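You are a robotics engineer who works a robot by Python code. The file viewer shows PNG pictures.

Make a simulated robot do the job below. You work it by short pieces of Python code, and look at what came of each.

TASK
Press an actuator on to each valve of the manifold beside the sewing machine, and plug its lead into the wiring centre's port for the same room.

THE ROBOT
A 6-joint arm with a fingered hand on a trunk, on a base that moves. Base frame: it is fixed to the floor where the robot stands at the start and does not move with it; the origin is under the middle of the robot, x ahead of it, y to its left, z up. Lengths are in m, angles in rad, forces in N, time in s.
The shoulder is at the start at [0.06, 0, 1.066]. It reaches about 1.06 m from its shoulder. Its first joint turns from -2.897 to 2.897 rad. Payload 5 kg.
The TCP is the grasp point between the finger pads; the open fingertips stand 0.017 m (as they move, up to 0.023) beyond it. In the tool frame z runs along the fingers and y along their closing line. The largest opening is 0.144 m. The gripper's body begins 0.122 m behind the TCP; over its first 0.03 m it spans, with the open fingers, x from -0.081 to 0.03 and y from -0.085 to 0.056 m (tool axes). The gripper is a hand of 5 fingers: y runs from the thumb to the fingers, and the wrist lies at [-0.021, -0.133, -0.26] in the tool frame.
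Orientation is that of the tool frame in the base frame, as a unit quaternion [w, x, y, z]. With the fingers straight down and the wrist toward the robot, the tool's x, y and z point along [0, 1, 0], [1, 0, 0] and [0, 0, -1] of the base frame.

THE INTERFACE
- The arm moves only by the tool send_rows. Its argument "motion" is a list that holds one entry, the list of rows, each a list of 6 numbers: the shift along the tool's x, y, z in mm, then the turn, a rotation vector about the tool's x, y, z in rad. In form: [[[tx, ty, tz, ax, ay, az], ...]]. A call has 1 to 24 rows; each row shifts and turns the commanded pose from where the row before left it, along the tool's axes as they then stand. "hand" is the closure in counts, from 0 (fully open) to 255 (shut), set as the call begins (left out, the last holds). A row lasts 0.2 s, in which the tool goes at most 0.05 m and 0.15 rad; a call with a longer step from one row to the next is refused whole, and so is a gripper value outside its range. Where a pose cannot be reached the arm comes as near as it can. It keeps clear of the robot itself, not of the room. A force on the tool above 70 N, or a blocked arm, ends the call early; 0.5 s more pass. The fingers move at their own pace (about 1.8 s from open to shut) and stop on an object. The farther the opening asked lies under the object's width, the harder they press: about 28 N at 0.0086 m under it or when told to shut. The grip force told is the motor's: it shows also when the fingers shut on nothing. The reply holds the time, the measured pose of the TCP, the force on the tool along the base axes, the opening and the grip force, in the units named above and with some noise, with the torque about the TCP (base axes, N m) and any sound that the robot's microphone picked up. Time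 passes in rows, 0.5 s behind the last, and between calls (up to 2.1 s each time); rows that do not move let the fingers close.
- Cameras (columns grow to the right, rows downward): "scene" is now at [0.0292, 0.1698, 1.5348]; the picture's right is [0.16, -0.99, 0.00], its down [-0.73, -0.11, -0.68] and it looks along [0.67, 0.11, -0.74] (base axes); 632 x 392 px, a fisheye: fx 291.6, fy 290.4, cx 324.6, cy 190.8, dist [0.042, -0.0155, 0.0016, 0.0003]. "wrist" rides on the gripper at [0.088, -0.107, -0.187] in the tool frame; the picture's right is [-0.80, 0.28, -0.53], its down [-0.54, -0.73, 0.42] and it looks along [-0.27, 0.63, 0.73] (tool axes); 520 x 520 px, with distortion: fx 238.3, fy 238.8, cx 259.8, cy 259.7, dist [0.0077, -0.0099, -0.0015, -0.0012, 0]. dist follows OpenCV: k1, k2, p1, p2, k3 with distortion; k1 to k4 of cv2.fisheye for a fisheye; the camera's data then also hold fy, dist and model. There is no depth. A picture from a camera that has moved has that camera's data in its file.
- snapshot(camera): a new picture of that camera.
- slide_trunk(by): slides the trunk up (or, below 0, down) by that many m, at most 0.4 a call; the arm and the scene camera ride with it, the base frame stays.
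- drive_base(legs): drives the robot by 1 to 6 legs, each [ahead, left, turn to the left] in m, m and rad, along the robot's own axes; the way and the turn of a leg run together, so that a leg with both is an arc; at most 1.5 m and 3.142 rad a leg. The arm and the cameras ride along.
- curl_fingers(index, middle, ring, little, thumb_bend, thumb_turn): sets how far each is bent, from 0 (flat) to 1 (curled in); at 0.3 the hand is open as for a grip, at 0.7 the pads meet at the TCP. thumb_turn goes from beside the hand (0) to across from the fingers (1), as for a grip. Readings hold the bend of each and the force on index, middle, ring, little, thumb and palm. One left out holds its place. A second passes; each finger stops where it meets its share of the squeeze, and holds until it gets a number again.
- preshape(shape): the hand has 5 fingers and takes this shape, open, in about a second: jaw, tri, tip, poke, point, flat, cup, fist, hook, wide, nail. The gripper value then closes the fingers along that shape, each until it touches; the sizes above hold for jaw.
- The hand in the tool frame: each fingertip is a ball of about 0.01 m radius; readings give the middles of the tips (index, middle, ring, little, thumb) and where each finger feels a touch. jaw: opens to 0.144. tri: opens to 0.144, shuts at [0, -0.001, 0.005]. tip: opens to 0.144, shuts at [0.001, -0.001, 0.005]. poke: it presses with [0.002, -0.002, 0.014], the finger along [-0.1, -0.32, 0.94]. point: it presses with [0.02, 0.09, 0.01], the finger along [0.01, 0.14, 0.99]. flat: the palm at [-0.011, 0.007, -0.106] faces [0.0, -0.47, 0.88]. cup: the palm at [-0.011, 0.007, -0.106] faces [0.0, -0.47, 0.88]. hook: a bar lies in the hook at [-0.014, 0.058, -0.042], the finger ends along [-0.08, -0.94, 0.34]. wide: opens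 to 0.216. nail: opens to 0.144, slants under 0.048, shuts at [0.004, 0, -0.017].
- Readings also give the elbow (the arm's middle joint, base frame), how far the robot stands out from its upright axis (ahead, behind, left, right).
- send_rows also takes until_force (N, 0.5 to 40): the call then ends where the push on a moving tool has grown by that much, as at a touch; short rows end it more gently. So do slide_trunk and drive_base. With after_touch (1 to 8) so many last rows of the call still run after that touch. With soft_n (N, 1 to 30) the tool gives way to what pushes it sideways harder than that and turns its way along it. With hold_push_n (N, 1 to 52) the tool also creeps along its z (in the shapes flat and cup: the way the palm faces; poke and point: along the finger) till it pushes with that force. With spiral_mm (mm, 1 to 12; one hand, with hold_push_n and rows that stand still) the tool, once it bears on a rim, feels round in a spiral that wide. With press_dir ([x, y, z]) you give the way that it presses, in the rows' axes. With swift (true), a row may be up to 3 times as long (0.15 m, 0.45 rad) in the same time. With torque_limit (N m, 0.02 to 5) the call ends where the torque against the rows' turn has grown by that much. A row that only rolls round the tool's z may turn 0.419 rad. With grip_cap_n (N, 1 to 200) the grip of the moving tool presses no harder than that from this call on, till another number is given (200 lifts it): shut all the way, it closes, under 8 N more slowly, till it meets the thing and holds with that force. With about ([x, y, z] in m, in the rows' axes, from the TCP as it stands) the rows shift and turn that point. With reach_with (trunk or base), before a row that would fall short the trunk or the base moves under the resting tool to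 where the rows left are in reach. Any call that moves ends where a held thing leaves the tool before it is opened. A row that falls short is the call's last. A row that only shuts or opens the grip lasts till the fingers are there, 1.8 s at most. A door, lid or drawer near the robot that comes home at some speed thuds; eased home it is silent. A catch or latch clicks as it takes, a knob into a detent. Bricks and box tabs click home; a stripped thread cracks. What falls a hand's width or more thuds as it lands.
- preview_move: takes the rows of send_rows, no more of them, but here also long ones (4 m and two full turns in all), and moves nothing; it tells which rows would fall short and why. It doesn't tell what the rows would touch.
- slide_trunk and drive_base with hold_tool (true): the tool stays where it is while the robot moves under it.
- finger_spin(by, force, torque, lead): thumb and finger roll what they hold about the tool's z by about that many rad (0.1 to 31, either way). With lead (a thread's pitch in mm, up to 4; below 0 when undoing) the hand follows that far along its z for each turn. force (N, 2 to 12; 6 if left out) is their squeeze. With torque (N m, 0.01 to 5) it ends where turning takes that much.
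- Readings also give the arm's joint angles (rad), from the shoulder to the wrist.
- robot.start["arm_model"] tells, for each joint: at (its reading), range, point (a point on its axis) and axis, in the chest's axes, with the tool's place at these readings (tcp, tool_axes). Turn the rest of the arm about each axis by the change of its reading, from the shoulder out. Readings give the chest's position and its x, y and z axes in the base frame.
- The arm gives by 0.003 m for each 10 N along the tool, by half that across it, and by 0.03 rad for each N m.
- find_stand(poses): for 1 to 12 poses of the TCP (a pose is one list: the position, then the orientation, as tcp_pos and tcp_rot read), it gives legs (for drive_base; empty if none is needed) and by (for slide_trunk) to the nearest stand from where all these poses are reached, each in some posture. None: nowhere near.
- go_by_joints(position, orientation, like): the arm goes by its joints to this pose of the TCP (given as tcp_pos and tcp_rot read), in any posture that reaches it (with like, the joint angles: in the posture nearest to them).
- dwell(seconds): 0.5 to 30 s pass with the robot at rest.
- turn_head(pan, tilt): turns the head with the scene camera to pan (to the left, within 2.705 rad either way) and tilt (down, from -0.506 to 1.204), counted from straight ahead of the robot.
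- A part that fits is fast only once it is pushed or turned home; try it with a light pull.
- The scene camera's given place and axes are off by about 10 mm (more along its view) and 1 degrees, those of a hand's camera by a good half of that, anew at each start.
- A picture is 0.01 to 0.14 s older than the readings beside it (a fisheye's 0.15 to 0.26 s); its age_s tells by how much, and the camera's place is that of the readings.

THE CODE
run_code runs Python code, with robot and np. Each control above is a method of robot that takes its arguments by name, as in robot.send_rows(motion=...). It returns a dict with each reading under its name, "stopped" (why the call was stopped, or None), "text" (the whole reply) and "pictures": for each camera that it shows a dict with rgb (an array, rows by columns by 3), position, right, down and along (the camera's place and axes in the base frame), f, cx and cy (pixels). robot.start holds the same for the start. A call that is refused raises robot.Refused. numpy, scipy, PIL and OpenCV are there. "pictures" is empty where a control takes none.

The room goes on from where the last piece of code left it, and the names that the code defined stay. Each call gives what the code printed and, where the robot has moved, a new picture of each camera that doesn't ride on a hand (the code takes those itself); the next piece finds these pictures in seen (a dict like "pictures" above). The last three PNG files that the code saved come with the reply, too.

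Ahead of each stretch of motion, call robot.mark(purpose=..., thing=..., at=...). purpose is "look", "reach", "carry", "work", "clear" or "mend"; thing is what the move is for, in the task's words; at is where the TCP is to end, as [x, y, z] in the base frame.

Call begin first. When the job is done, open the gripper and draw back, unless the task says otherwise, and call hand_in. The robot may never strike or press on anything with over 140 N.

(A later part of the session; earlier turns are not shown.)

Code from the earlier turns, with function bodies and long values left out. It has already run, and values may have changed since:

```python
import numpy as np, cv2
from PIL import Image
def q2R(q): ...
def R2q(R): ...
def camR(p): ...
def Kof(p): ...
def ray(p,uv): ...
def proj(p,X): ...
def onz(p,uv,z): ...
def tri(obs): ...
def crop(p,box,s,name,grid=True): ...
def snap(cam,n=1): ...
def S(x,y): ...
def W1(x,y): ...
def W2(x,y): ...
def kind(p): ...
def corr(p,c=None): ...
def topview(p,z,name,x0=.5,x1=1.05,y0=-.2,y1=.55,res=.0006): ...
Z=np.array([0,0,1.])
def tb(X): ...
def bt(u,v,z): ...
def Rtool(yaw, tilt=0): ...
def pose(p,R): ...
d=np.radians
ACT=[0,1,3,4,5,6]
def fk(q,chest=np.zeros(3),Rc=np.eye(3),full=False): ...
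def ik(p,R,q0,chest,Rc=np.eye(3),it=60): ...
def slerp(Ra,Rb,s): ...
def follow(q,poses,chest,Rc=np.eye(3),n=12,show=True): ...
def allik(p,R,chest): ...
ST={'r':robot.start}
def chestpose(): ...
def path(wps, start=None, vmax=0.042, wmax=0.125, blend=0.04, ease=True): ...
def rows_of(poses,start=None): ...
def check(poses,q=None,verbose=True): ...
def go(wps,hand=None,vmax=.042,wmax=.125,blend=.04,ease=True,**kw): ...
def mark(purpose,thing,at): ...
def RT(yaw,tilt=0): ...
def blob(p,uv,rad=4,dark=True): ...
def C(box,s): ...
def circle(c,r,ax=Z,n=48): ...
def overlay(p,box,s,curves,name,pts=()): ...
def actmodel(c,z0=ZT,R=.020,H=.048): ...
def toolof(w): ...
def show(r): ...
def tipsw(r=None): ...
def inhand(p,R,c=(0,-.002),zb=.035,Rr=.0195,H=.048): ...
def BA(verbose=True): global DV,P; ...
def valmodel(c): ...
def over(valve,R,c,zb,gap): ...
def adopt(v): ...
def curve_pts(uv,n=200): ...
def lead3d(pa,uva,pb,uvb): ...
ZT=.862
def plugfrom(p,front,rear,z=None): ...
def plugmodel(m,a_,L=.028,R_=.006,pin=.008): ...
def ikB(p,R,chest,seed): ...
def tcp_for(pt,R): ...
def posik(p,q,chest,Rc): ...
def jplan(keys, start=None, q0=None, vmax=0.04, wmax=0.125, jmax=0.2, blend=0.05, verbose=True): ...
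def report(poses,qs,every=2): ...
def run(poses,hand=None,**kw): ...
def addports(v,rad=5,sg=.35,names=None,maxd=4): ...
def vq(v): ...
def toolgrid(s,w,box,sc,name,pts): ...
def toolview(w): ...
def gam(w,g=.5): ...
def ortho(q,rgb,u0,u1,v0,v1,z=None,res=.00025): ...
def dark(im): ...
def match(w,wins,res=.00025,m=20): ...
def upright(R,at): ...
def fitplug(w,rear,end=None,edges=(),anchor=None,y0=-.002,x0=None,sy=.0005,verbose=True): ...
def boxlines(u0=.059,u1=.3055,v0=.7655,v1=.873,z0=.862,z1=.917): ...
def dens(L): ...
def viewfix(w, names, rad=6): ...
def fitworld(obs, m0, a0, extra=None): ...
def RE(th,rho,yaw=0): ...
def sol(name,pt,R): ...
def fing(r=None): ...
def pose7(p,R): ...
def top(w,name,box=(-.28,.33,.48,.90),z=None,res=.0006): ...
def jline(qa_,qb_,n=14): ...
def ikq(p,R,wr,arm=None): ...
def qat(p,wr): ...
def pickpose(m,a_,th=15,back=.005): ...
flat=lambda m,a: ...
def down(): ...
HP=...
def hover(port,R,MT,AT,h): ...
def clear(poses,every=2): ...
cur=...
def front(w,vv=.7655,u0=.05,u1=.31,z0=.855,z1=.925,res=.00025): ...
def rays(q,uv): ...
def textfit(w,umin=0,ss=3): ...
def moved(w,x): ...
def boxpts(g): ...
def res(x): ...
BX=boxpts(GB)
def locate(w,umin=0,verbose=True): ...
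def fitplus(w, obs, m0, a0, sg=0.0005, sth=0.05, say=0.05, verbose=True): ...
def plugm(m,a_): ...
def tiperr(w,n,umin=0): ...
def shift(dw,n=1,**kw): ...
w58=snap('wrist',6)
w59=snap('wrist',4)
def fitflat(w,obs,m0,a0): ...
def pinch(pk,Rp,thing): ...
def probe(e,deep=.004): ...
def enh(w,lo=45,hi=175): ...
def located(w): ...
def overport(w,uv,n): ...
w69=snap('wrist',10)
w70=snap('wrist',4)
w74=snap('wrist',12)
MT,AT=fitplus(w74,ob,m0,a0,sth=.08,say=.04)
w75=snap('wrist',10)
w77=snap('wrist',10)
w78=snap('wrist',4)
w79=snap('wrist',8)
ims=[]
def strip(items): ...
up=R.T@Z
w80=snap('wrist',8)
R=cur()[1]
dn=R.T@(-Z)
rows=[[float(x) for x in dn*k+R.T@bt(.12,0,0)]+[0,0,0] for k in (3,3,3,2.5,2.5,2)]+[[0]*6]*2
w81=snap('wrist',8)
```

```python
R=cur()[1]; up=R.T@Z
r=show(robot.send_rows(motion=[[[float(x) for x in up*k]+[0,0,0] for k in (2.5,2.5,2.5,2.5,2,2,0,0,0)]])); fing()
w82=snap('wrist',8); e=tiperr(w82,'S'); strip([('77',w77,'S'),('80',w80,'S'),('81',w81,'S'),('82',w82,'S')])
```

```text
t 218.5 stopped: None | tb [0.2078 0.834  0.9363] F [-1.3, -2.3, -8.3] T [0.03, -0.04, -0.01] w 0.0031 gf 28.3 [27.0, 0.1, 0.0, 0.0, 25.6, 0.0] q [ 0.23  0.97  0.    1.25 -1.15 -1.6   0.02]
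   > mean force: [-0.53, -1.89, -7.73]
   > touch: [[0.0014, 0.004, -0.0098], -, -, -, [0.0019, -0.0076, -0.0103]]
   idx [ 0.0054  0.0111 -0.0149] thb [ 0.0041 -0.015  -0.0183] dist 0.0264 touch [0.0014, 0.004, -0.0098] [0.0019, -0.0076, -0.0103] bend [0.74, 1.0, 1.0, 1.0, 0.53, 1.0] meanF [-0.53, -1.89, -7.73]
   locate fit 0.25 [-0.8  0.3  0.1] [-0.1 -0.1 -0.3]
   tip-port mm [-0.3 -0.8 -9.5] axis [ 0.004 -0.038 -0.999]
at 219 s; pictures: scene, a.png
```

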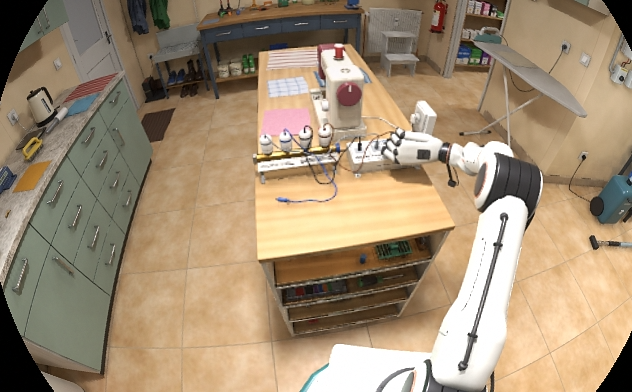

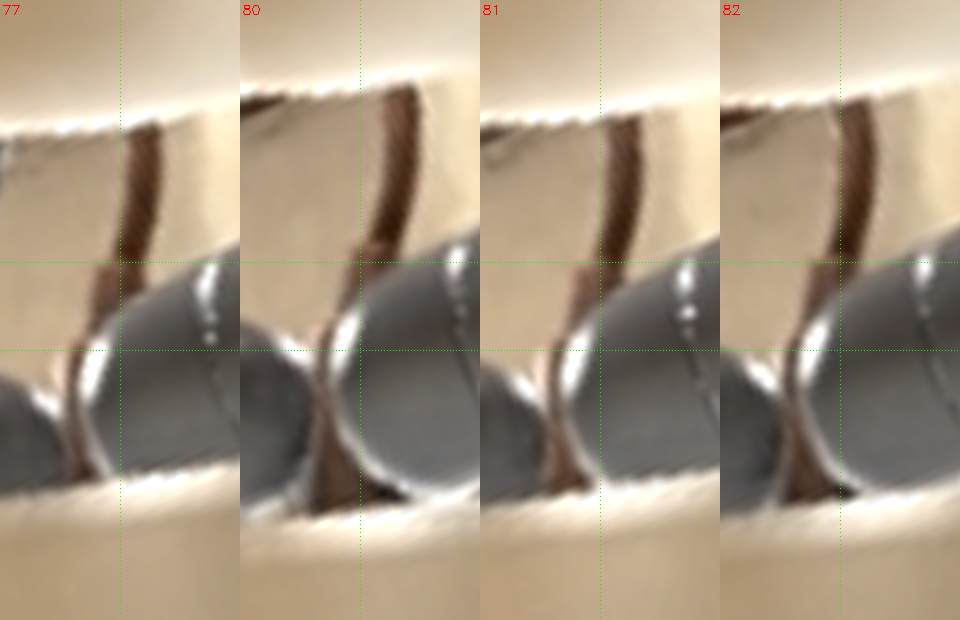

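```python
R=cur()[1]; up=R.T@Z
r=show(robot.send_rows(motion=[[[float(x) for x in up*k]+[0,0,0] for k in (1.5,1.5,0,0,0)]])); fing()
w83=snap('wrist',8); e=tiperr(w83,'S'); strip([('77',w77,'S'),('80',w80,'S'),('82',w82,'S'),('83',w83,'S')])
```

```text
t 220.0 stopped: None | tb [0.2092 0.8347 0.9414] F [-2.3, 1.9, 2.7] T [-0.03, 0.11, -0.02] w 0.0026 gf 27.5 [29.2, 0.0, 0.0, 0.0, 24.3, 0.0] q [ 0.23  0.96  0.    1.25 -1.15 -1.6   0.03]
   > mean force: [-2.17, -0.27, -1.45]
   > touch: [[0.0023, 0.0038, -0.0093], -, -, -, [0.002, -0.0071, -0.0095]]
   > heard: pop
   idx [ 0.0054  0.0109 -0.0148] thb [ 0.002  -0.0156 -0.0179] dist 0.0269 touch [0.0023, 0.0038, -0.0093] [0.002, -0.0071, -0.0095] bend [0.74, 1.0, 1.0, 1.0, 0.53, 1.0] meanF [-2.17, -0.27, -1.45]
   locate fit 0.22 [-1.6 -0.2  1.6] [ 0.1 -0.2 -0.1]
   tip-port mm [ 0.2 -0.6 -2.8] axis [ 0.003 -0.036 -0.999]
at 220 s; pictures: scene, a.png
```

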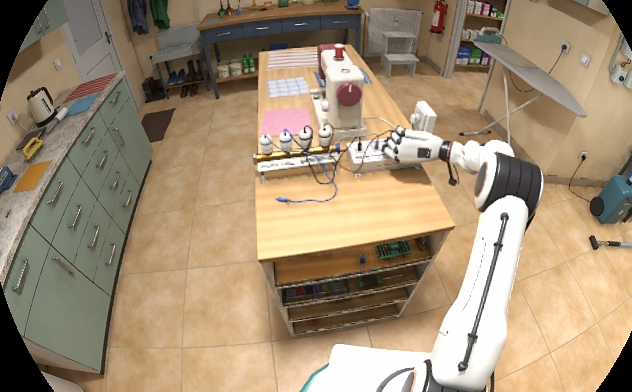

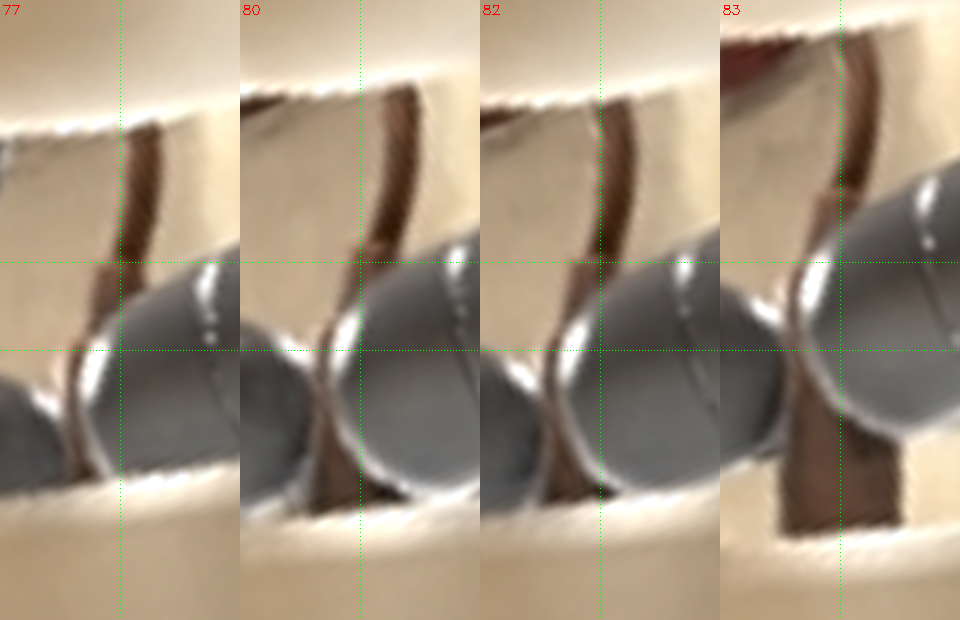

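```python
mark('mend','plug of the brown lead',cur()[0]-Z*.011)
R=cur()[1]; up=R.T@Z
r=show(robot.send_rows(motion=[[[float(x) for x in up*k]+[0,0,0] for k in (3,3)]],hand=255,grip_cap_n=12)); fing()
w84=snap('wrist',10); e=tiperr(w84,'S'); overlay(toolview(enh(w84,10,200)),(230,283,295,325),16,plugm(MT,AT),'b.png'); strip([('74',w74,'S'),('75',w75,'S'),('83',w83,'S'),('84',w84,'S')])
```

```text
t 220.9 stopped: None | tb [0.2075 0.8346 0.9476] F [-0.4, 1.1, 0.0] T [-0.04, 0.0, -0.01] w 0.0035 gf 6.1 [6.4, 0.0, 0.1, 0.0, 6.5, 0.0] q [ 0.23  0.95  0.    1.25 -1.15 -1.6   0.04]
   > touch: [[0.0027, 0.004, -0.0098], -, -, -, [0.002, -0.0078, -0.01]]
   idx [ 0.0054  0.0109 -0.0148] thb [ 0.002  -0.0156 -0.0179] dist 0.0269 touch [0.0027, 0.004, -0.0098] [0.002, -0.0078, -0.01] bend [0.74, 1.0, 1.0, 1.0, 0.53, 1.0] meanF None
   locate fit 0.22 [-0.8  0.3  0.6] [ 0.3  0.  -0.3]
   tip-port mm [-0.4 -0.1  2.4] axis [ 0.005 -0.037 -0.999]
at 221 s; pictures: scene, b.png, a.png
```

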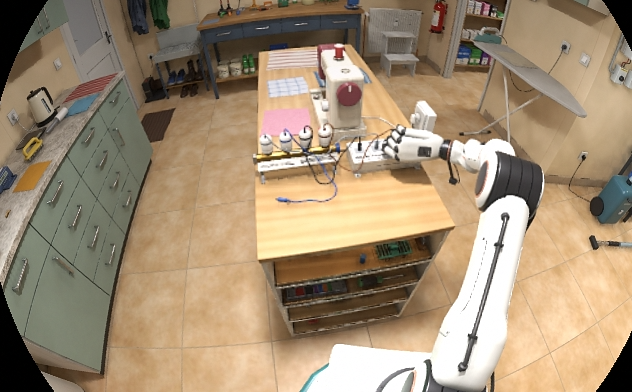

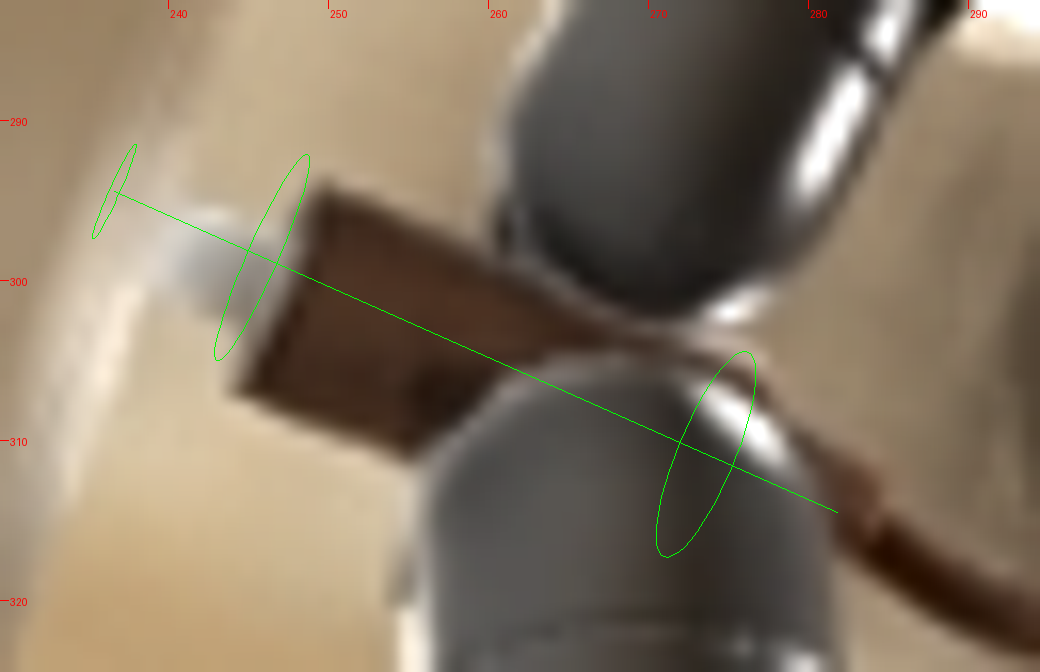

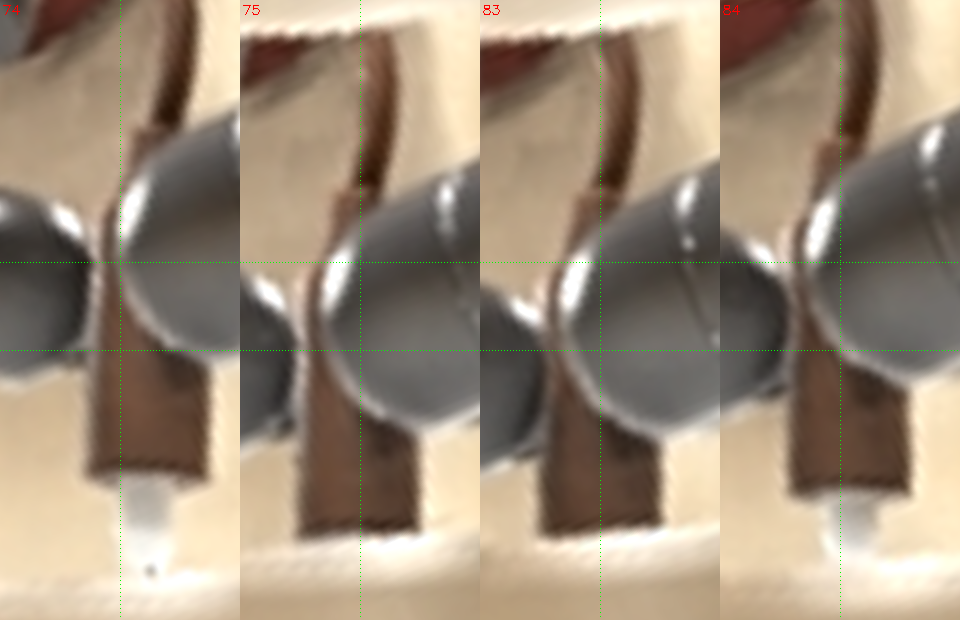

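```python
probe(bt(.0005,.0007,.0039),deep=.0019)
w85=snap('wrist',10); e=tiperr(w85,'S'); strip([('75',w75,'S'),('83',w83,'S'),('85',w85,'S')])
```

```text
t 222.9 stopped: stopped in row 6: the force on the tool changed by as much as was asked; the commanded pose now lies on the row's line, as far along as the tool got | tb [0.2071 0.8324 0.942 ] F [0.3, 0.0, 0.4] T [-0.01, 0.02, 0.02] w 0.0028 gf 6.8 [6.0, 0.0, 0.0, 0.0, 6.2, 0.0] q [ 0.23  0.96  0.    1.26 -1.15 -1.6   0.03]
   > touch: [[0.0011, 0.004, -0.0089], -, -, -, [0.0032, -0.0081, -0.0078]]
   > stopped in row 6: the force on the tool changed by as much as was asked; the commanded pose now lies on the row's line, as far along as the tool got
   idx [ 0.0054  0.0109 -0.0148] thb [ 0.0015 -0.0157 -0.0179] dist 0.0271 touch [0.0011, 0.004, -0.0089] [0.0032, -0.0081, -0.0078] bend [0.74, 1.0, 1.0, 1.0, 0.53, 1.0] meanF None
   locate fit 0.22 [-1.   1.1  0.2] [-0.4 -0.2 -0.7]
   tip-port mm [-1.  -1.5 -3.7] axis [ 0.003 -0.037 -0.999]
at 223 s; pictures: scene, a.png
```

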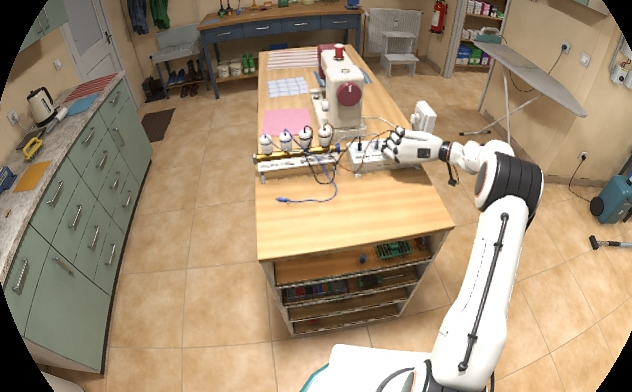

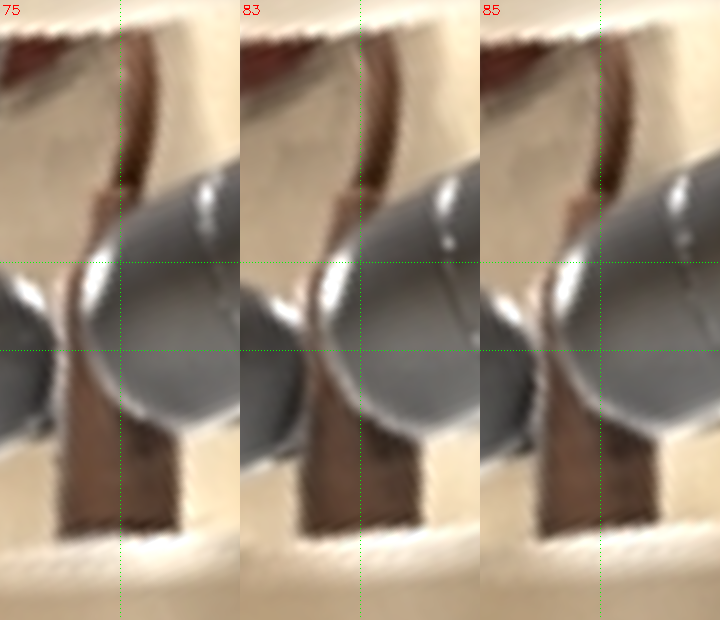

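```python
mark('work','plug of the brown lead',cur()[0]-Z*.011)
R=cur()[1]; dn=R.T@(-Z)
rows=[[float(x) for x in R.T@bt(.6,.6,0)+dn*.3]+[0,0,0]]+[[float(x) for x in dn*.8]+[0,0,0]]+[[float(x) for x in dn*2.35]+[0,0,0]]*8+[[0]*6]
r=show(robot.send_rows(motion=[rows],hand=255,grip_cap_n=28,until_force=25)); fing()
w86=snap('wrist',10); e=tiperr(w86,'S'); strip([('77',w77,'S'),('81',w81,'S'),('86',w86,'S')])
```

```text
t 225.6 stopped: None | tb [0.2084 0.835  0.929 ] F [-2.1, 1.0, 14.3] T [-0.01, 0.16, -0.06] w 0.0011 gf 27.9 [31.3, 0.0, 0.1, 0.0, 27.3, 0.0] q [ 0.23  0.98  0.    1.24 -1.14 -1.6   0.01]
   > touch: [[0.001, 0.0039, -0.0081], -, -, -, [-0.0018, -0.0059, -0.0102]]
   idx [ 0.0051  0.0106 -0.0143] thb [-0.0033 -0.0137 -0.019 ] dist 0.0261 touch [0.001, 0.0039, -0.0081] [-0.0018, -0.0059, -0.0102] bend [0.74, 1.0, 1.0, 1.0, 0.53, 1.0] meanF None
   locate fit 0.29 [-1.9 -1.   0.7] [-0.2 -0.2  0.1]
   tip-port mm [ -0.8  -0.9 -16.2] axis [ 0.005 -0.035 -0.999]
at 226 s; pictures: scene, a.png
```

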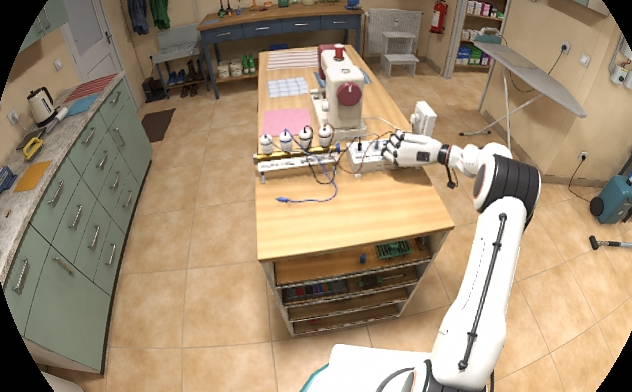

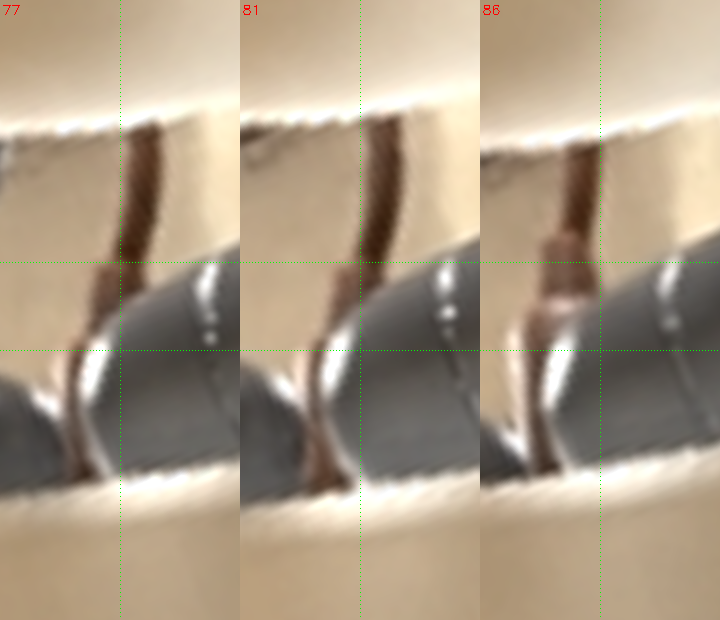

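```python
mark('mend','plug of the brown lead',cur()[0]+Z*.004)
R=cur()[1]; up=R.T@Z
r=show(robot.send_rows(motion=[[[float(x) for x in up*k+R.T@bt(.25,.25,0)*(k>0)]+[0,0,0] for k in (2.5,2.5,2.5,2.2,2,0,0,0)]])); fing()
w87=snap('wrist',8); e=tiperr(w87,'S'); strip([('81',w81,'S'),('86',w86,'S'),('87',w87,'S')])
```

```text
t 227.3 stopped: None | tb [0.2076 0.8325 0.9298] F [-3.2, 1.0, -5.0] T [0.09, 0.02, -0.05] w 0.001 gf 28.4 [32.1, 0.1, 0.1, 0.1, 25.6, 0.0] q [ 0.23  0.98  0.    1.24 -1.15 -1.6   0.02]
   > mean force: [-3.69, -0.04, -5.53]
   > touch: [[0.0021, 0.0047, -0.0083], -, -, -, [-0.0024, -0.0057, -0.01]]
   idx [ 0.0057  0.0113 -0.014 ] thb [-0.0033 -0.0137 -0.019 ] dist 0.0270 touch [0.0021, 0.0047, -0.0083] [-0.0024, -0.0057, -0.01] bend [0.74, 1.0, 1.0, 1.0, 0.53, 1.0] meanF [-3.69, -0.04, -5.53]
   locate fit 0.27 [-0.6  1.1  0.3] [-0.  -0.  -0.7]
   tip-port mm [ -0.4  -1.5 -15.7] axis [ 0.    -0.042 -0.999]
at 227 s; pictures: scene, a.png
```

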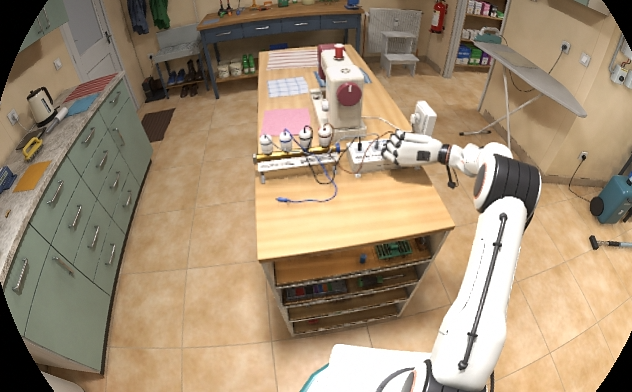

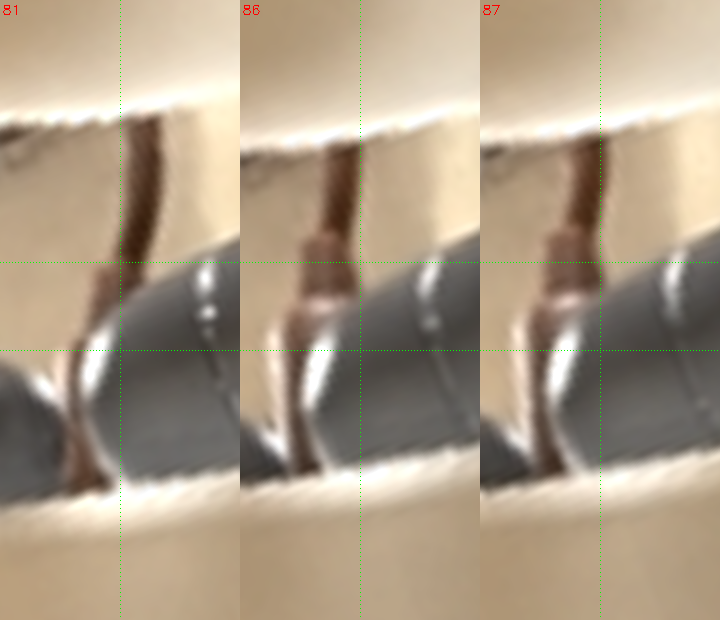

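```python
R=cur()[1]; dn=R.T@(-Z)
r=show(robot.send_rows(motion=[[[float(x) for x in dn*2.5]+[0,0,0]]+[[0]*6]*3],hand=255,grip_cap_n=2)); fing()
w88=snap('wrist',8); e=tiperr(w88,'S'); strip([('81',w81,'S'),('87',w87,'S'),('88',w88,'S')])
```

```text
t 228.6 stopped: None | tb [0.2098 0.8345 0.9309] F [-2.6, -0.3, 1.0] T [0.01, -0.01, -0.03] w 0.004 gf 2.1 [6.4, 0.0, 0.1, 0.1, 5.7, 0.0] q [ 0.23  0.98  0.    1.24 -1.15 -1.6   0.02]
   > mean force: [-4.23, -0.19, -0.06]
   > touch: [[0.0027, 0.0045, -0.0096], -, -, -, [-0.002, -0.007, -0.0113]]
   idx [ 0.0048  0.0105 -0.0156] thb [ 0.0006 -0.0155 -0.0183] dist 0.0265 touch [0.0027, 0.0045, -0.0096] [-0.002, -0.007, -0.0113] bend [0.74, 0.99, 1.0, 1.0, 0.53, 1.0] meanF [-4.23, -0.19, -0.06]
   locate fit 0.27 [-1.1  0.3  0.7] [ 0.  -0.1 -0.4]
   tip-port mm [  1.5  -0.3 -14.3] axis [ 0.004 -0.037 -0.999]
at 229 s; pictures: scene, a.png
```

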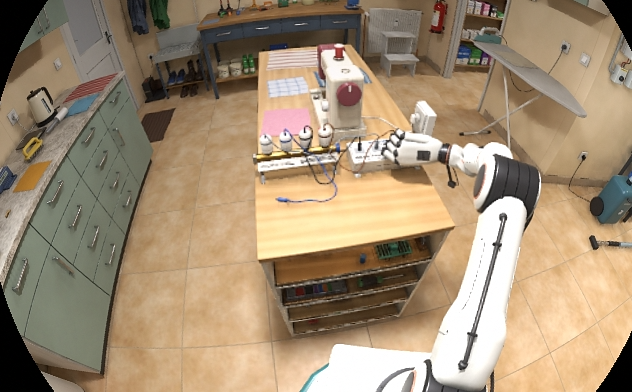

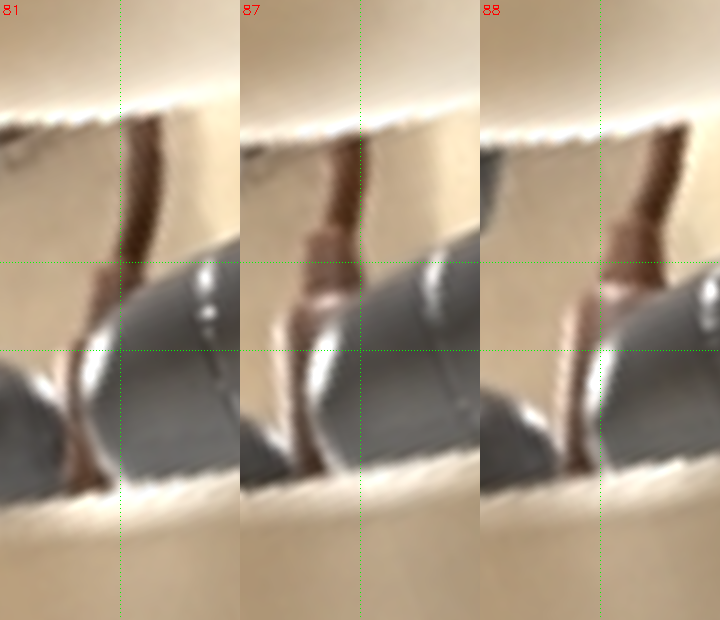

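```python
R=cur()[1]; up=R.T@Z
rows=[[float(x) for x in R.T@np.array([-2.8,0,0])]+[0,0,0]]+[[float(x) for x in up*3]+[0,0,0]]*3+[[0]*6]*2
r=show(robot.send_rows(motion=[rows],hand=255,grip_cap_n=1.5)); fing()
w89=snap('wrist',8); e=tiperr(w89,'S'); strip([('81',w81,'S'),('88',w88,'S'),('89',w89,'S')])
```

```text
t 229.9 stopped: None | tb [0.2088 0.8348 0.9404] F [-0.9, 0.7, -1.8] T [0.01, 0.02, 0.01] w 0.0026 gf 1.5 [3.2, 0.0, 0.0, 0.0, 2.8, 0.0] q [ 0.24  0.96  0.    1.25 -1.15 -1.6   0.03]
   > mean force: [-0.56, 0.14, -1.81]
   > touch: [[-0.0006, 0.0042, -0.0068], -, -, -, [-0.0018, -0.007, -0.0077]]
   idx [ 0.0048  0.0105 -0.0156] thb [ 0.0028 -0.0157 -0.0166] dist 0.0263 touch [-0.0006, 0.0042, -0.0068] [-0.0018, -0.007, -0.0077] bend [0.74, 0.95, 0.97, 0.98, 0.53, 1.0] meanF [-0.56, 0.14, -1.81]
   locate fit 0.24 [-1.1 -1.2  0.3] [-0.2 -0.1  0.4]
   tip-port mm [ 0.3 -1.5 -5.2] axis [ 0.004 -0.037 -0.999]
at 230 s; pictures: scene, a.png
```

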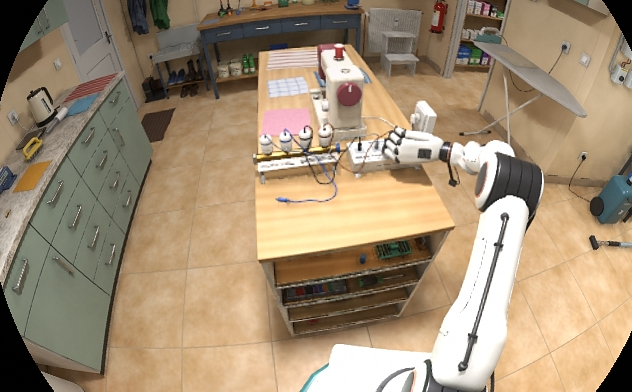

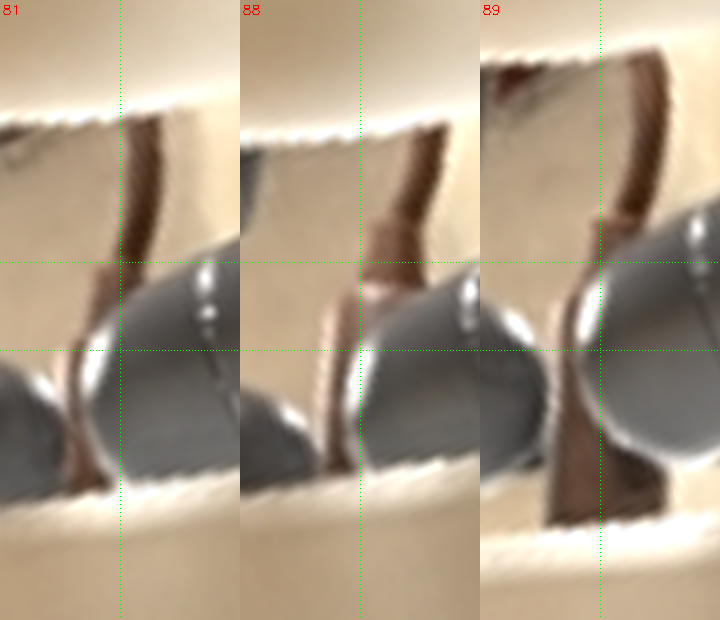

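```python
mark('work','plug of the brown lead',cur()[0]-Z*.008)
R=cur()[1]; dn=R.T@(-Z)
rows=[[float(x) for x in R.T@bt(.7,1.1,0)+dn*.8]+[0,0,0]]+[[float(x) for x in dn*.8]+[0,0,0]]+[[float(x) for x in dn*2.35]+[0,0,0]]*6+[[0]*6]
r=show(robot.send_rows(motion=[rows],hand=255,grip_cap_n=28,until_force=25)); fing()
w90=snap('wrist',10); e=tiperr(w90,'S'); strip([('81',w81,'S'),('89',w89,'S'),('90',w90,'S')])
```

```text
t 231.9 stopped: None | tb [0.208  0.8343 0.9306] F [-6.2, 4.3, 13.0] T [0.03, 0.19, -0.08] w 0.0013 gf 27.9 [30.9, 0.1, 0.1, 0.1, 24.3, 0.0] q [ 0.23  0.98  0.    1.24 -1.14 -1.6   0.01]
   > touch: [[0.0011, 0.0046, -0.0091], -, -, -, [-0.006, -0.005, -0.0109]]
   idx [ 0.0049  0.0118 -0.014 ] thb [-0.0057 -0.0127 -0.0191] dist 0.0272 touch [0.0011, 0.0046, -0.0091] [-0.006, -0.005, -0.0109] bend [0.74, 1.0, 1.0, 1.0, 0.54, 1.0] meanF None
   locate fit 0.26 [-1.2 -0.   0.8] [ 0.  -0.1 -0.2]
   tip-port mm [ -0.5  -0.7 -14.5] axis [ 0.003 -0.033 -0.999]
at 232 s; pictures: scene, a.png
```

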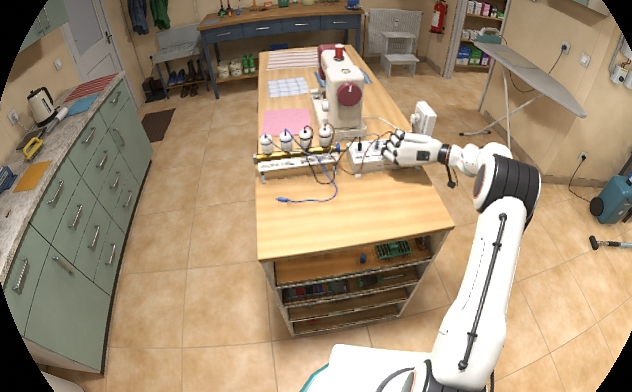

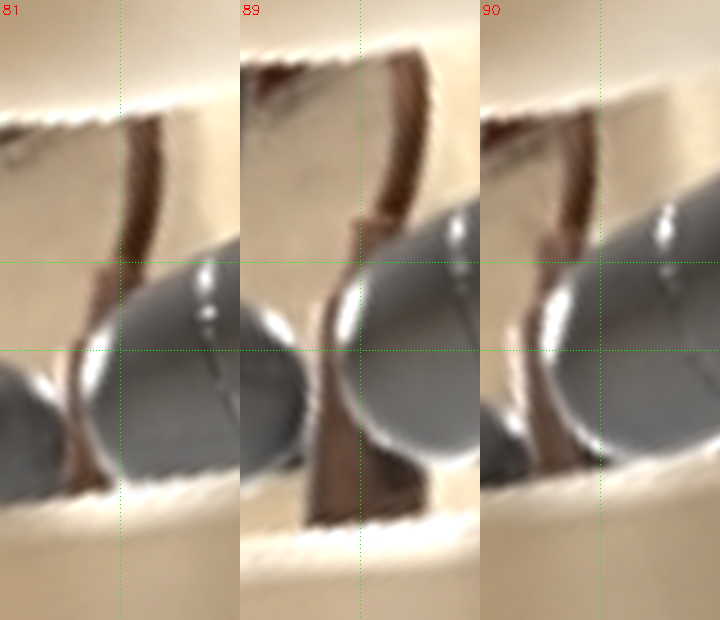

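```python
mark('mend','plug of the brown lead',cur()[0]+Z*.005)
R=cur()[1]; up=R.T@Z
rows=[[float(x) for x in up*2.7+R.T@bt(-.8,-.6,0)]+[0,0,0]]*3+[[0]*6]
r=show(robot.send_rows(motion=[rows],hand=255,grip_cap_n=6)); fing()
r=show(robot.send_rows(motion=[[[0]*6]],hand=214)); fing()
w91=snap('wrist',10); e=tiperr(w91,'S'); strip([('81',w81,'S'),('90',w90,'S'),('91',w91,'S')]); crop(enh(w91,10,200),(235,270,305,340),14,'b.png')
```

```text
t 232.9 stopped: None | tb [0.206  0.8347 0.9334] F [0.7, -0.4, 1.7] T [-0.01, -0.01, -0.01] w 0.0024 gf 7.7 [9.0, 0.1, 0.0, 0.0, 9.4, 0.0] q [ 0.23  0.97  0.    1.26 -1.14 -1.59  0.01]
   > touch: [[0.0008, 0.004, -0.0091], -, -, -, [-0.0035, -0.007, -0.0105]]
   idx [ 0.0052  0.0106 -0.0147] thb [-0.0022 -0.0159 -0.0187] dist 0.0278 touch [0.0008, 0.004, -0.0091] [-0.0035, -0.007, -0.0105] bend [0.74, 1.0, 1.0, 1.0, 0.53, 1.0] meanF None
t 234.6 stopped: None | tb [0.2074 0.8344 0.9318] F [-0.3, -0.3, 0.1] T [0.04, 0.0, -0.02] w 0.024 gf 0.2 [0.0, 0.0, 0.1, 0.1, 0.0, 0.0] q [ 0.23  0.97  0.    1.26 -1.14 -1.59  0.01]
   > mean force: [0.1, -0.14, 0.28]
Traceback (most recent call last):
  File "code163", line 5, in <module>
    r=show(robot.send_rows(motion=[[[0]*6]],hand=214)); fing()
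                                                        ~~~~^^
  File "code95", line 2, in fing
    r=r or ST['r']; f=np.array(r['fingertips']); t=r['touch']
                                                   ~^^^^^^^^^
KeyError: 'touch'
at 235 s; pictures: scene
```

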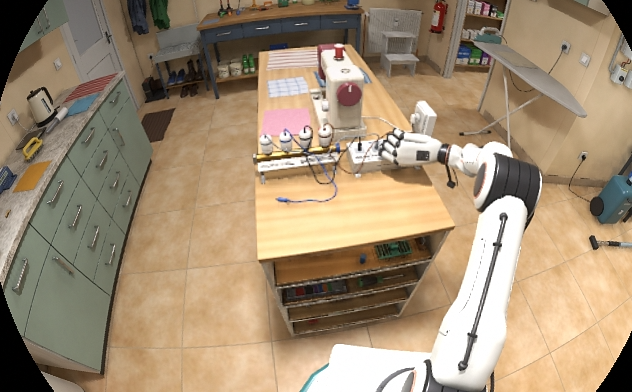

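```python
def fing(r=None):
    r=r or ST['r']; f=np.array(r['fingertips']); t=r.get('touch') or [None]*5
    print('   idx',f[0],'thb',f[4],'dist %.4f'%np.linalg.norm(f[0]-f[4]),'touch',t[0],t[4],'meanF',r.get('mean force'))
fing()
w91=snap('wrist',10); e=tiperr(w91,'S'); strip([('81',w81,'S'),('90',w90,'S'),('91',w91,'S')]); crop(enh(w91,10,200),(235,270,305,340),14,'b.png')
p,R=locate(w91); print('plug axis at 20 mm in tool',(R.T@(BX['S']+Z*.022-p)).round(4))
```

```text
idx [ 0.0033  0.0229 -0.0156] thb [ 0.0024 -0.0229 -0.0187] dist 0.0459 touch None None meanF [0.1, -0.14, 0.28]
   locate fit 0.19 [-2.1 -1.   1. ] [-0.1 -0.2  0.1]
   tip-port mm [ -2.1  -1.6 -13.2] axis [ 0.003 -0.036 -0.999]
   locate fit 0.19 [-2.1 -1.   1. ] [-0.1 -0.2  0.1]
plug axis at 20 mm in tool [-0.0037 -0.0047 -0.0127]
at 235 s; pictures: a.png, b.png
```

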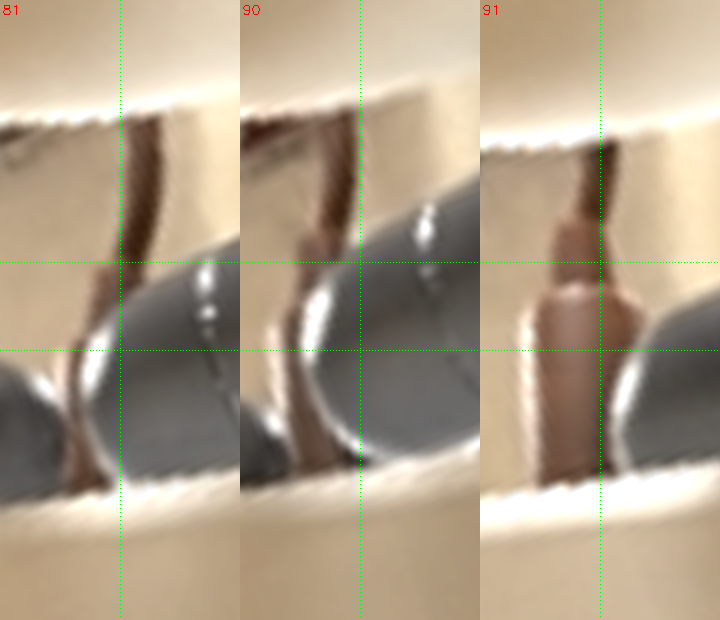

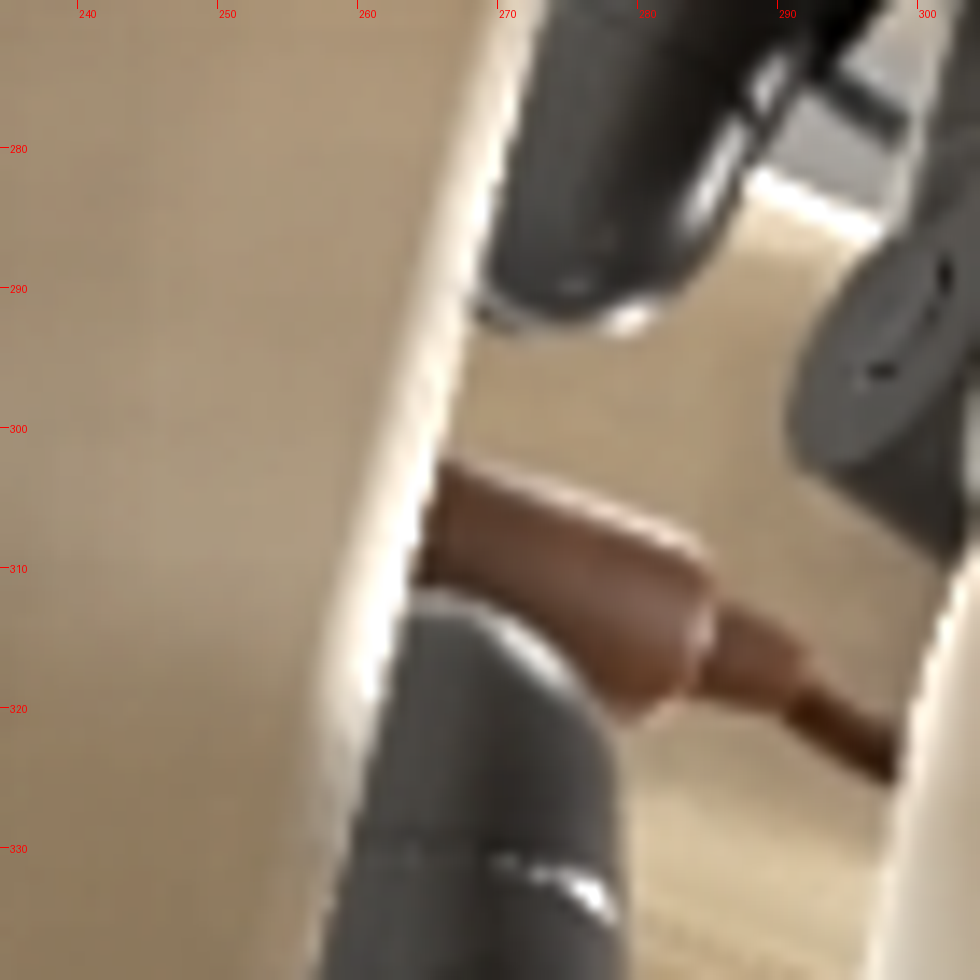

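```python
PADS=np.array([.004,-.0018,-.016])
def regrip(w,n,h,cap=16):
    p,R=locate(w); dt=R.T@(BX[n]+Z*h-p)-PADS; print('   move tool mm',(dt*1000).round(1))
    show(robot.send_rows(motion=[[[float(x) for x in dt*500]+[0,0,0]]*2]))
    show(robot.send_rows(motion=[[[0]*6]*2],hand=255,grip_cap_n=cap)); fing()
mark('reach','plug of the brown lead',cur()[0]+Z*.009)
regrip(w91,'S',.0235)
w92=snap('wrist',10); p,R=locate(w92); print((R.T@(BX['S']+Z*.0235-p)).round(4)); strip([('81',w81,'S'),('91',w91,'S'),('92',w92,'S')])
```

```text
locate fit 0.19 [-2.1 -1.   1. ] [-0.1 -0.2  0.1]
   move tool mm [-9.2 -2.8  2.9]
t 235.5 stopped: None | tb [0.2102 0.8387 0.9411] F [0.9, 0.1, 0.0] T [-0.01, 0.03, 0.01] w 0.0241 gf 0.1 [0.1, 0.0, 0.0, 0.0, 0.0, 0.0] q [ 0.23  0.97  0.    1.23 -1.15 -1.6   0.04]
t 237.4 stopped: None | tb [0.2101 0.8387 0.941 ] F [-0.6, 0.0, 0.7] T [0.03, -0.04, -0.02] w 0.007 gf 16.0 [12.8, 0.0, 0.0, 0.1, 11.6, 0.0] q [ 0.23  0.97  0.    1.23 -1.15 -1.6   0.04]
   > mean force: [-0.36, 0.3, 0.09]
   > touch: [[0.0039, 0.0052, -0.0151], -, -, -, [0.0029, -0.0072, -0.0154]]
   idx [ 0.005   0.0121 -0.0175] thb [ 0.0029 -0.0154 -0.0191] dist 0.0276 touch [0.0039, 0.0052, -0.0151] [0.0029, -0.0072, -0.0154] meanF [-0.36, 0.3, 0.09]
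   locate fit 0.22 [-2.  -0.5  0.8] [ 0.1 -0.1 -0.2]
[ 0.0048 -0.0012 -0.0149]
at 237 s; pictures: scene, a.png
```

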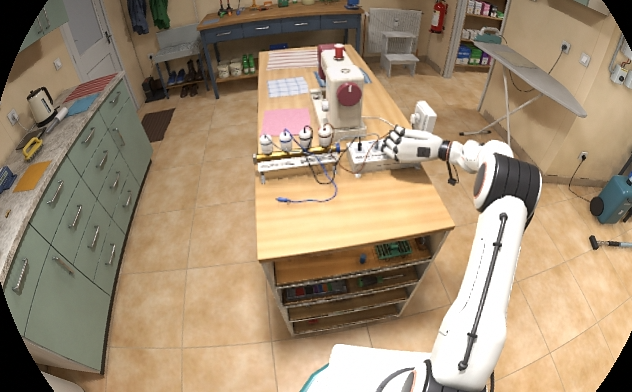

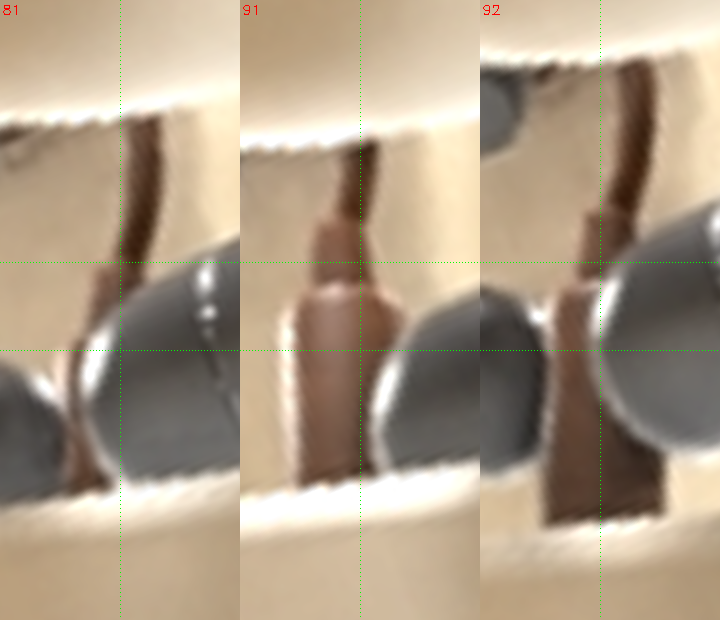

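```python
mark('work','plug of the brown lead',cur()[0]-Z*.007)
R=cur()[1]; dn=R.T@(-Z)
rows=[[float(x) for x in dn*2.3]+[0,0,0]]*7+[[0]*6]
r=show(robot.send_rows(motion=[rows],hand=255,grip_cap_n=20,until_force=25)); fing()
w93=snap('wrist',10); strip([('81',w81,'S'),('92',w92,'S'),('93',w93,'S')])
```

```text
t 239.2 stopped: None | tb [0.2105 0.8373 0.9332] F [-5.1, 1.2, 15.7] T [-0.04, 0.27, -0.08] w 0.0055 gf 19.8 [19.6, 0.1, 0.1, 0.0, 15.5, 0.0] q [ 0.23  0.99  0.    1.22 -1.15 -1.59  0.03]
   > touch: [[0.0051, 0.0047, -0.0144], -, -, -, [-0.0001, -0.0062, -0.0155]]
   > heard: snap
   idx [ 0.0055  0.0114 -0.0156] thb [ 0.0012 -0.014  -0.0187] dist 0.0259 touch [0.0051, 0.0047, -0.0144] [-0.0001, -0.0062, -0.0155] meanF None
at 239 s; pictures: scene, a.png
```

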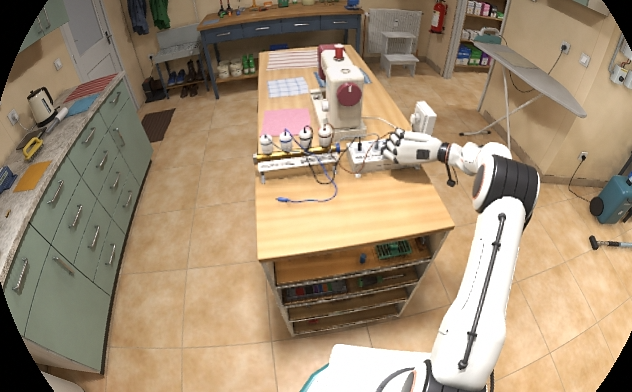

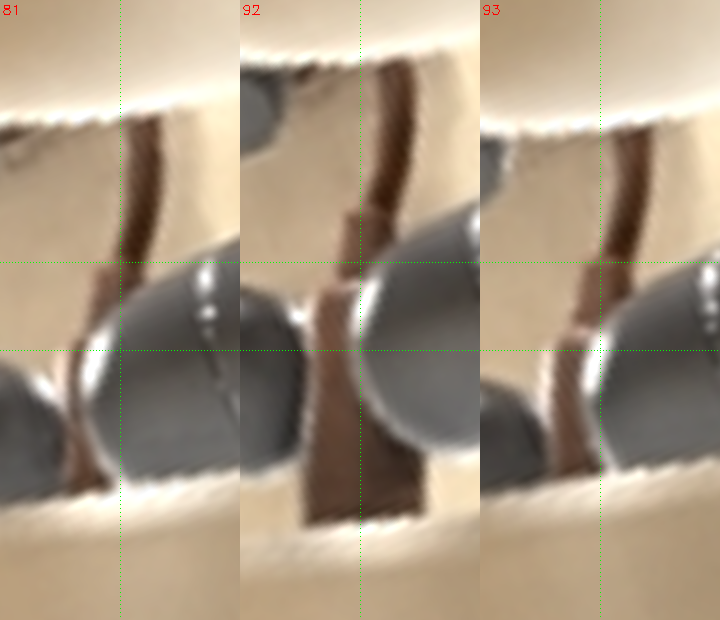

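```python
R=cur()[1]; up=R.T@Z
r=show(robot.send_rows(motion=[[[float(x) for x in up*k]+[0,0,0] for k in (2.5,2.5,2.5,2.5,2,0,0,0)]])); fing()
w94=snap('wrist',8); strip([('81',w81,'S'),('93',w93,'S'),('94',w94,'S')])
ml=bt(-.1825,.6915,ZT+.006); al=bt(np.cos(d(163)),np.sin(d(163)),0)
pk,Rp=pickpose(ml,al,back=.0065); chest,Rc=chestpose()
for dz in (0,.03,.06): print(dz,[s[ACT].round(2).tolist() for s in allik(pk+Z*dz,Rp,chest)])
for hd in (155,170):
    pk_,Rp_=pickpose(ml,bt(np.cos(d(hd)),np.sin(d(hd)),0),back=.0065); print(hd,[s[ACT].round(2).tolist() for s in allik(pk_,Rp_,chest)])
p0,R0_=cur()
poses,qs=jplan([(p0-R0_[:,2]*.045+Z*.014,R0_,None),(bt(.12,.66,.99),None,None),(bt(-.12,.655,.95),None,None),(pk+Z*.028,Rp,[2.1,-.25,-1.4])],blend=.04)
for (p_,R_),q in list(zip(poses,qs))[::2]:
    H=tb(HP@R_.T+p_); print('tcp',tb(p_).round(3),'x',tb(R_[:,0]).round(2),'z',tb(R_[:,2]).round(2),'cam',H[0].round(3),'minz %.3f maxv %.3f'%(H[:,2].min(),H[:,1].max()),q[ACT].round(2))
```

```text
t 240.9 stopped: None | tb [0.2102 0.8388 0.9353] F [-2.8, -0.7, 0.0] T [0.02, -0.02, -0.04] w 0.0057 gf 19.8 [17.6, 0.1, 0.1, 0.0, 16.7, 0.1] q [ 0.23  0.98  0.    1.23 -1.15 -1.6   0.03]
   > mean force: [-2.13, -0.71, -0.22]
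   > touch: [[0.0063, 0.005, -0.0141], -, -, -, [0.0042, -0.0068, -0.0142]]
   idx [ 0.0055  0.0114 -0.0156] thb [ 0.0042 -0.0143 -0.0192] dist 0.0260 touch [0.0063, 0.005, -0.0141] [0.0042, -0.0068, -0.0142] meanF [-2.13, -0.71, -0.22]
0 [[-0.65, 0.45, 1.92, -1.1, 0.23, 1.6], [-0.65, 0.45, 1.92, 2.16, -0.23, -1.42]]
0.03 [[-0.65, 0.4, 1.91, -0.88, 0.28, 1.36], [-0.65, 0.4, 1.91, 2.4, -0.28, -1.64]]
0.06 [[-0.65, 0.35, 1.89, -0.73, 0.33, 1.18], [-0.65, 0.35, 1.89, 2.58, -0.33, -1.8]]
155 [[-0.7, 0.45, 1.91, -1.22, 0.37, 1.8], [-0.7, 0.45, 1.91, 2.1, -0.36, -1.16]]
170 [[-0.61, 0.45, 1.91, -0.71, 0.13, 1.14], [-0.61, 0.45, 1.91, 2.5, -0.13, -1.93]]
  key 0 [ 0.28  0.86  1.39 -1.15 -1.64  0.01] e0.0000
  key 3 [-0.65  0.4   1.91  2.38 -0.27 -1.63] e0.0001
  rows 25 limits ok qmin [-0.74  0.13  1.22 -1.15 -1.63 -1.63] qmax [ 0.28  0.98  2.49  2.38 -0.27  0.04]
tcp [0.213 0.826 0.943] x [ 0.01 -0.25 -0.97] z [-0.17  0.95 -0.25] cam [0.352 0.639 0.885] minz 0.885 maxv 0.801 [ 0.25  0.94  1.28 -1.15 -1.61  0.03]
tcp [0.208 0.782 0.964] x [-0.11 -0.25 -0.96] z [-0.09  0.97 -0.24] cam [0.319 0.581 0.894] minz 0.893 maxv 0.751 [ 0.27  0.78  1.57 -1.03 -1.59 -0.04]
tcp [0.189 0.755 0.969] x [-0.29 -0.23 -0.93] z [ 0.07  0.96 -0.26] cam [0.248 0.536 0.893] minz 0.890 maxv 0.723 [ 0.24  0.63  1.86 -0.8  -1.51 -0.15]
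tcp [0.165 0.723 0.976] x [-0.42 -0.19 -0.89] z [ 0.25  0.92 -0.31] cam [0.167 0.494 0.905] minz 0.902 maxv 0.699 [ 0.15  0.46  2.15 -0.52 -1.39 -0.28]
tcp [0.135 0.68  0.986] x [-0.51 -0.12 -0.85] z [ 0.43  0.82 -0.37] cam [0.081 0.455 0.926] minz 0.924 maxv 0.676 [-0.02  0.27  2.39 -0.15 -1.25 -0.45]
tcp [0.09  0.659 0.985] x [-0.58 -0.08 -0.81] z [ 0.52  0.73 -0.45] cam [-0.002  0.442  0.943] minz 0.942 maxv 0.668 [-0.25  0.15  2.49  0.24 -1.1  -0.63]
tcp [0.035 0.658 0.976] x [-0.67 -0.07 -0.74] z [ 0.55  0.62 -0.56] cam [-0.084  0.451  0.962] minz 0.957 maxv 0.677 [-0.48  0.13  2.44  0.63 -0.95 -0.82]
tcp [-0.02   0.657  0.967] x [-0.79 -0.06 -0.61] z [ 0.51  0.5  -0.7 ] cam [-0.161  0.465  0.994] minz 0.955 maxv 0.688 [-0.64  0.14  2.34  1.02 -0.8  -1.  ]
tcp [-0.068  0.656  0.959] x [-0.9  -0.02 -0.44] z [ 0.4   0.38 -0.83] cam [-0.217  0.483  1.033] minz 0.957 maxv 0.697 [-0.72  0.15  2.23  1.36 -0.67 -1.15]
tcp [-0.11   0.656  0.951] x [-0.97  0.03 -0.24] z [ 0.24  0.28 -0.93] cam [-0.252  0.504  1.07 ] minz 0.959 maxv 0.704 [-0.74  0.17  2.13  1.66 -0.55 -1.29]
tcp [-0.138  0.667  0.929] x [-0.99  0.11 -0.04] z [ 0.06  0.18 -0.98] cam [-0.264  0.54   1.089] minz 0.947 maxv 0.723 [-0.71  0.25  2.03  1.94 -0.45 -1.42]
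tcp [-0.162  0.682  0.901] x [-0.97  0.21  0.15] z [-0.13  0.1  -0.99] cam [-0.263  0.582  1.093] minz 0.929 maxv 0.744 [-0.67  0.34  1.95  2.21 -0.34 -1.55]
tcp [-0.177  0.691  0.884] x [-0.92  0.28  0.26] z [-0.25  0.08 -0.97] cam [-0.259  0.604  1.091] minz 0.918 maxv 0.755 [-0.65  0.4   1.91  2.38 -0.27 -1.63]
at 241 s; pictures: scene, a.png
```

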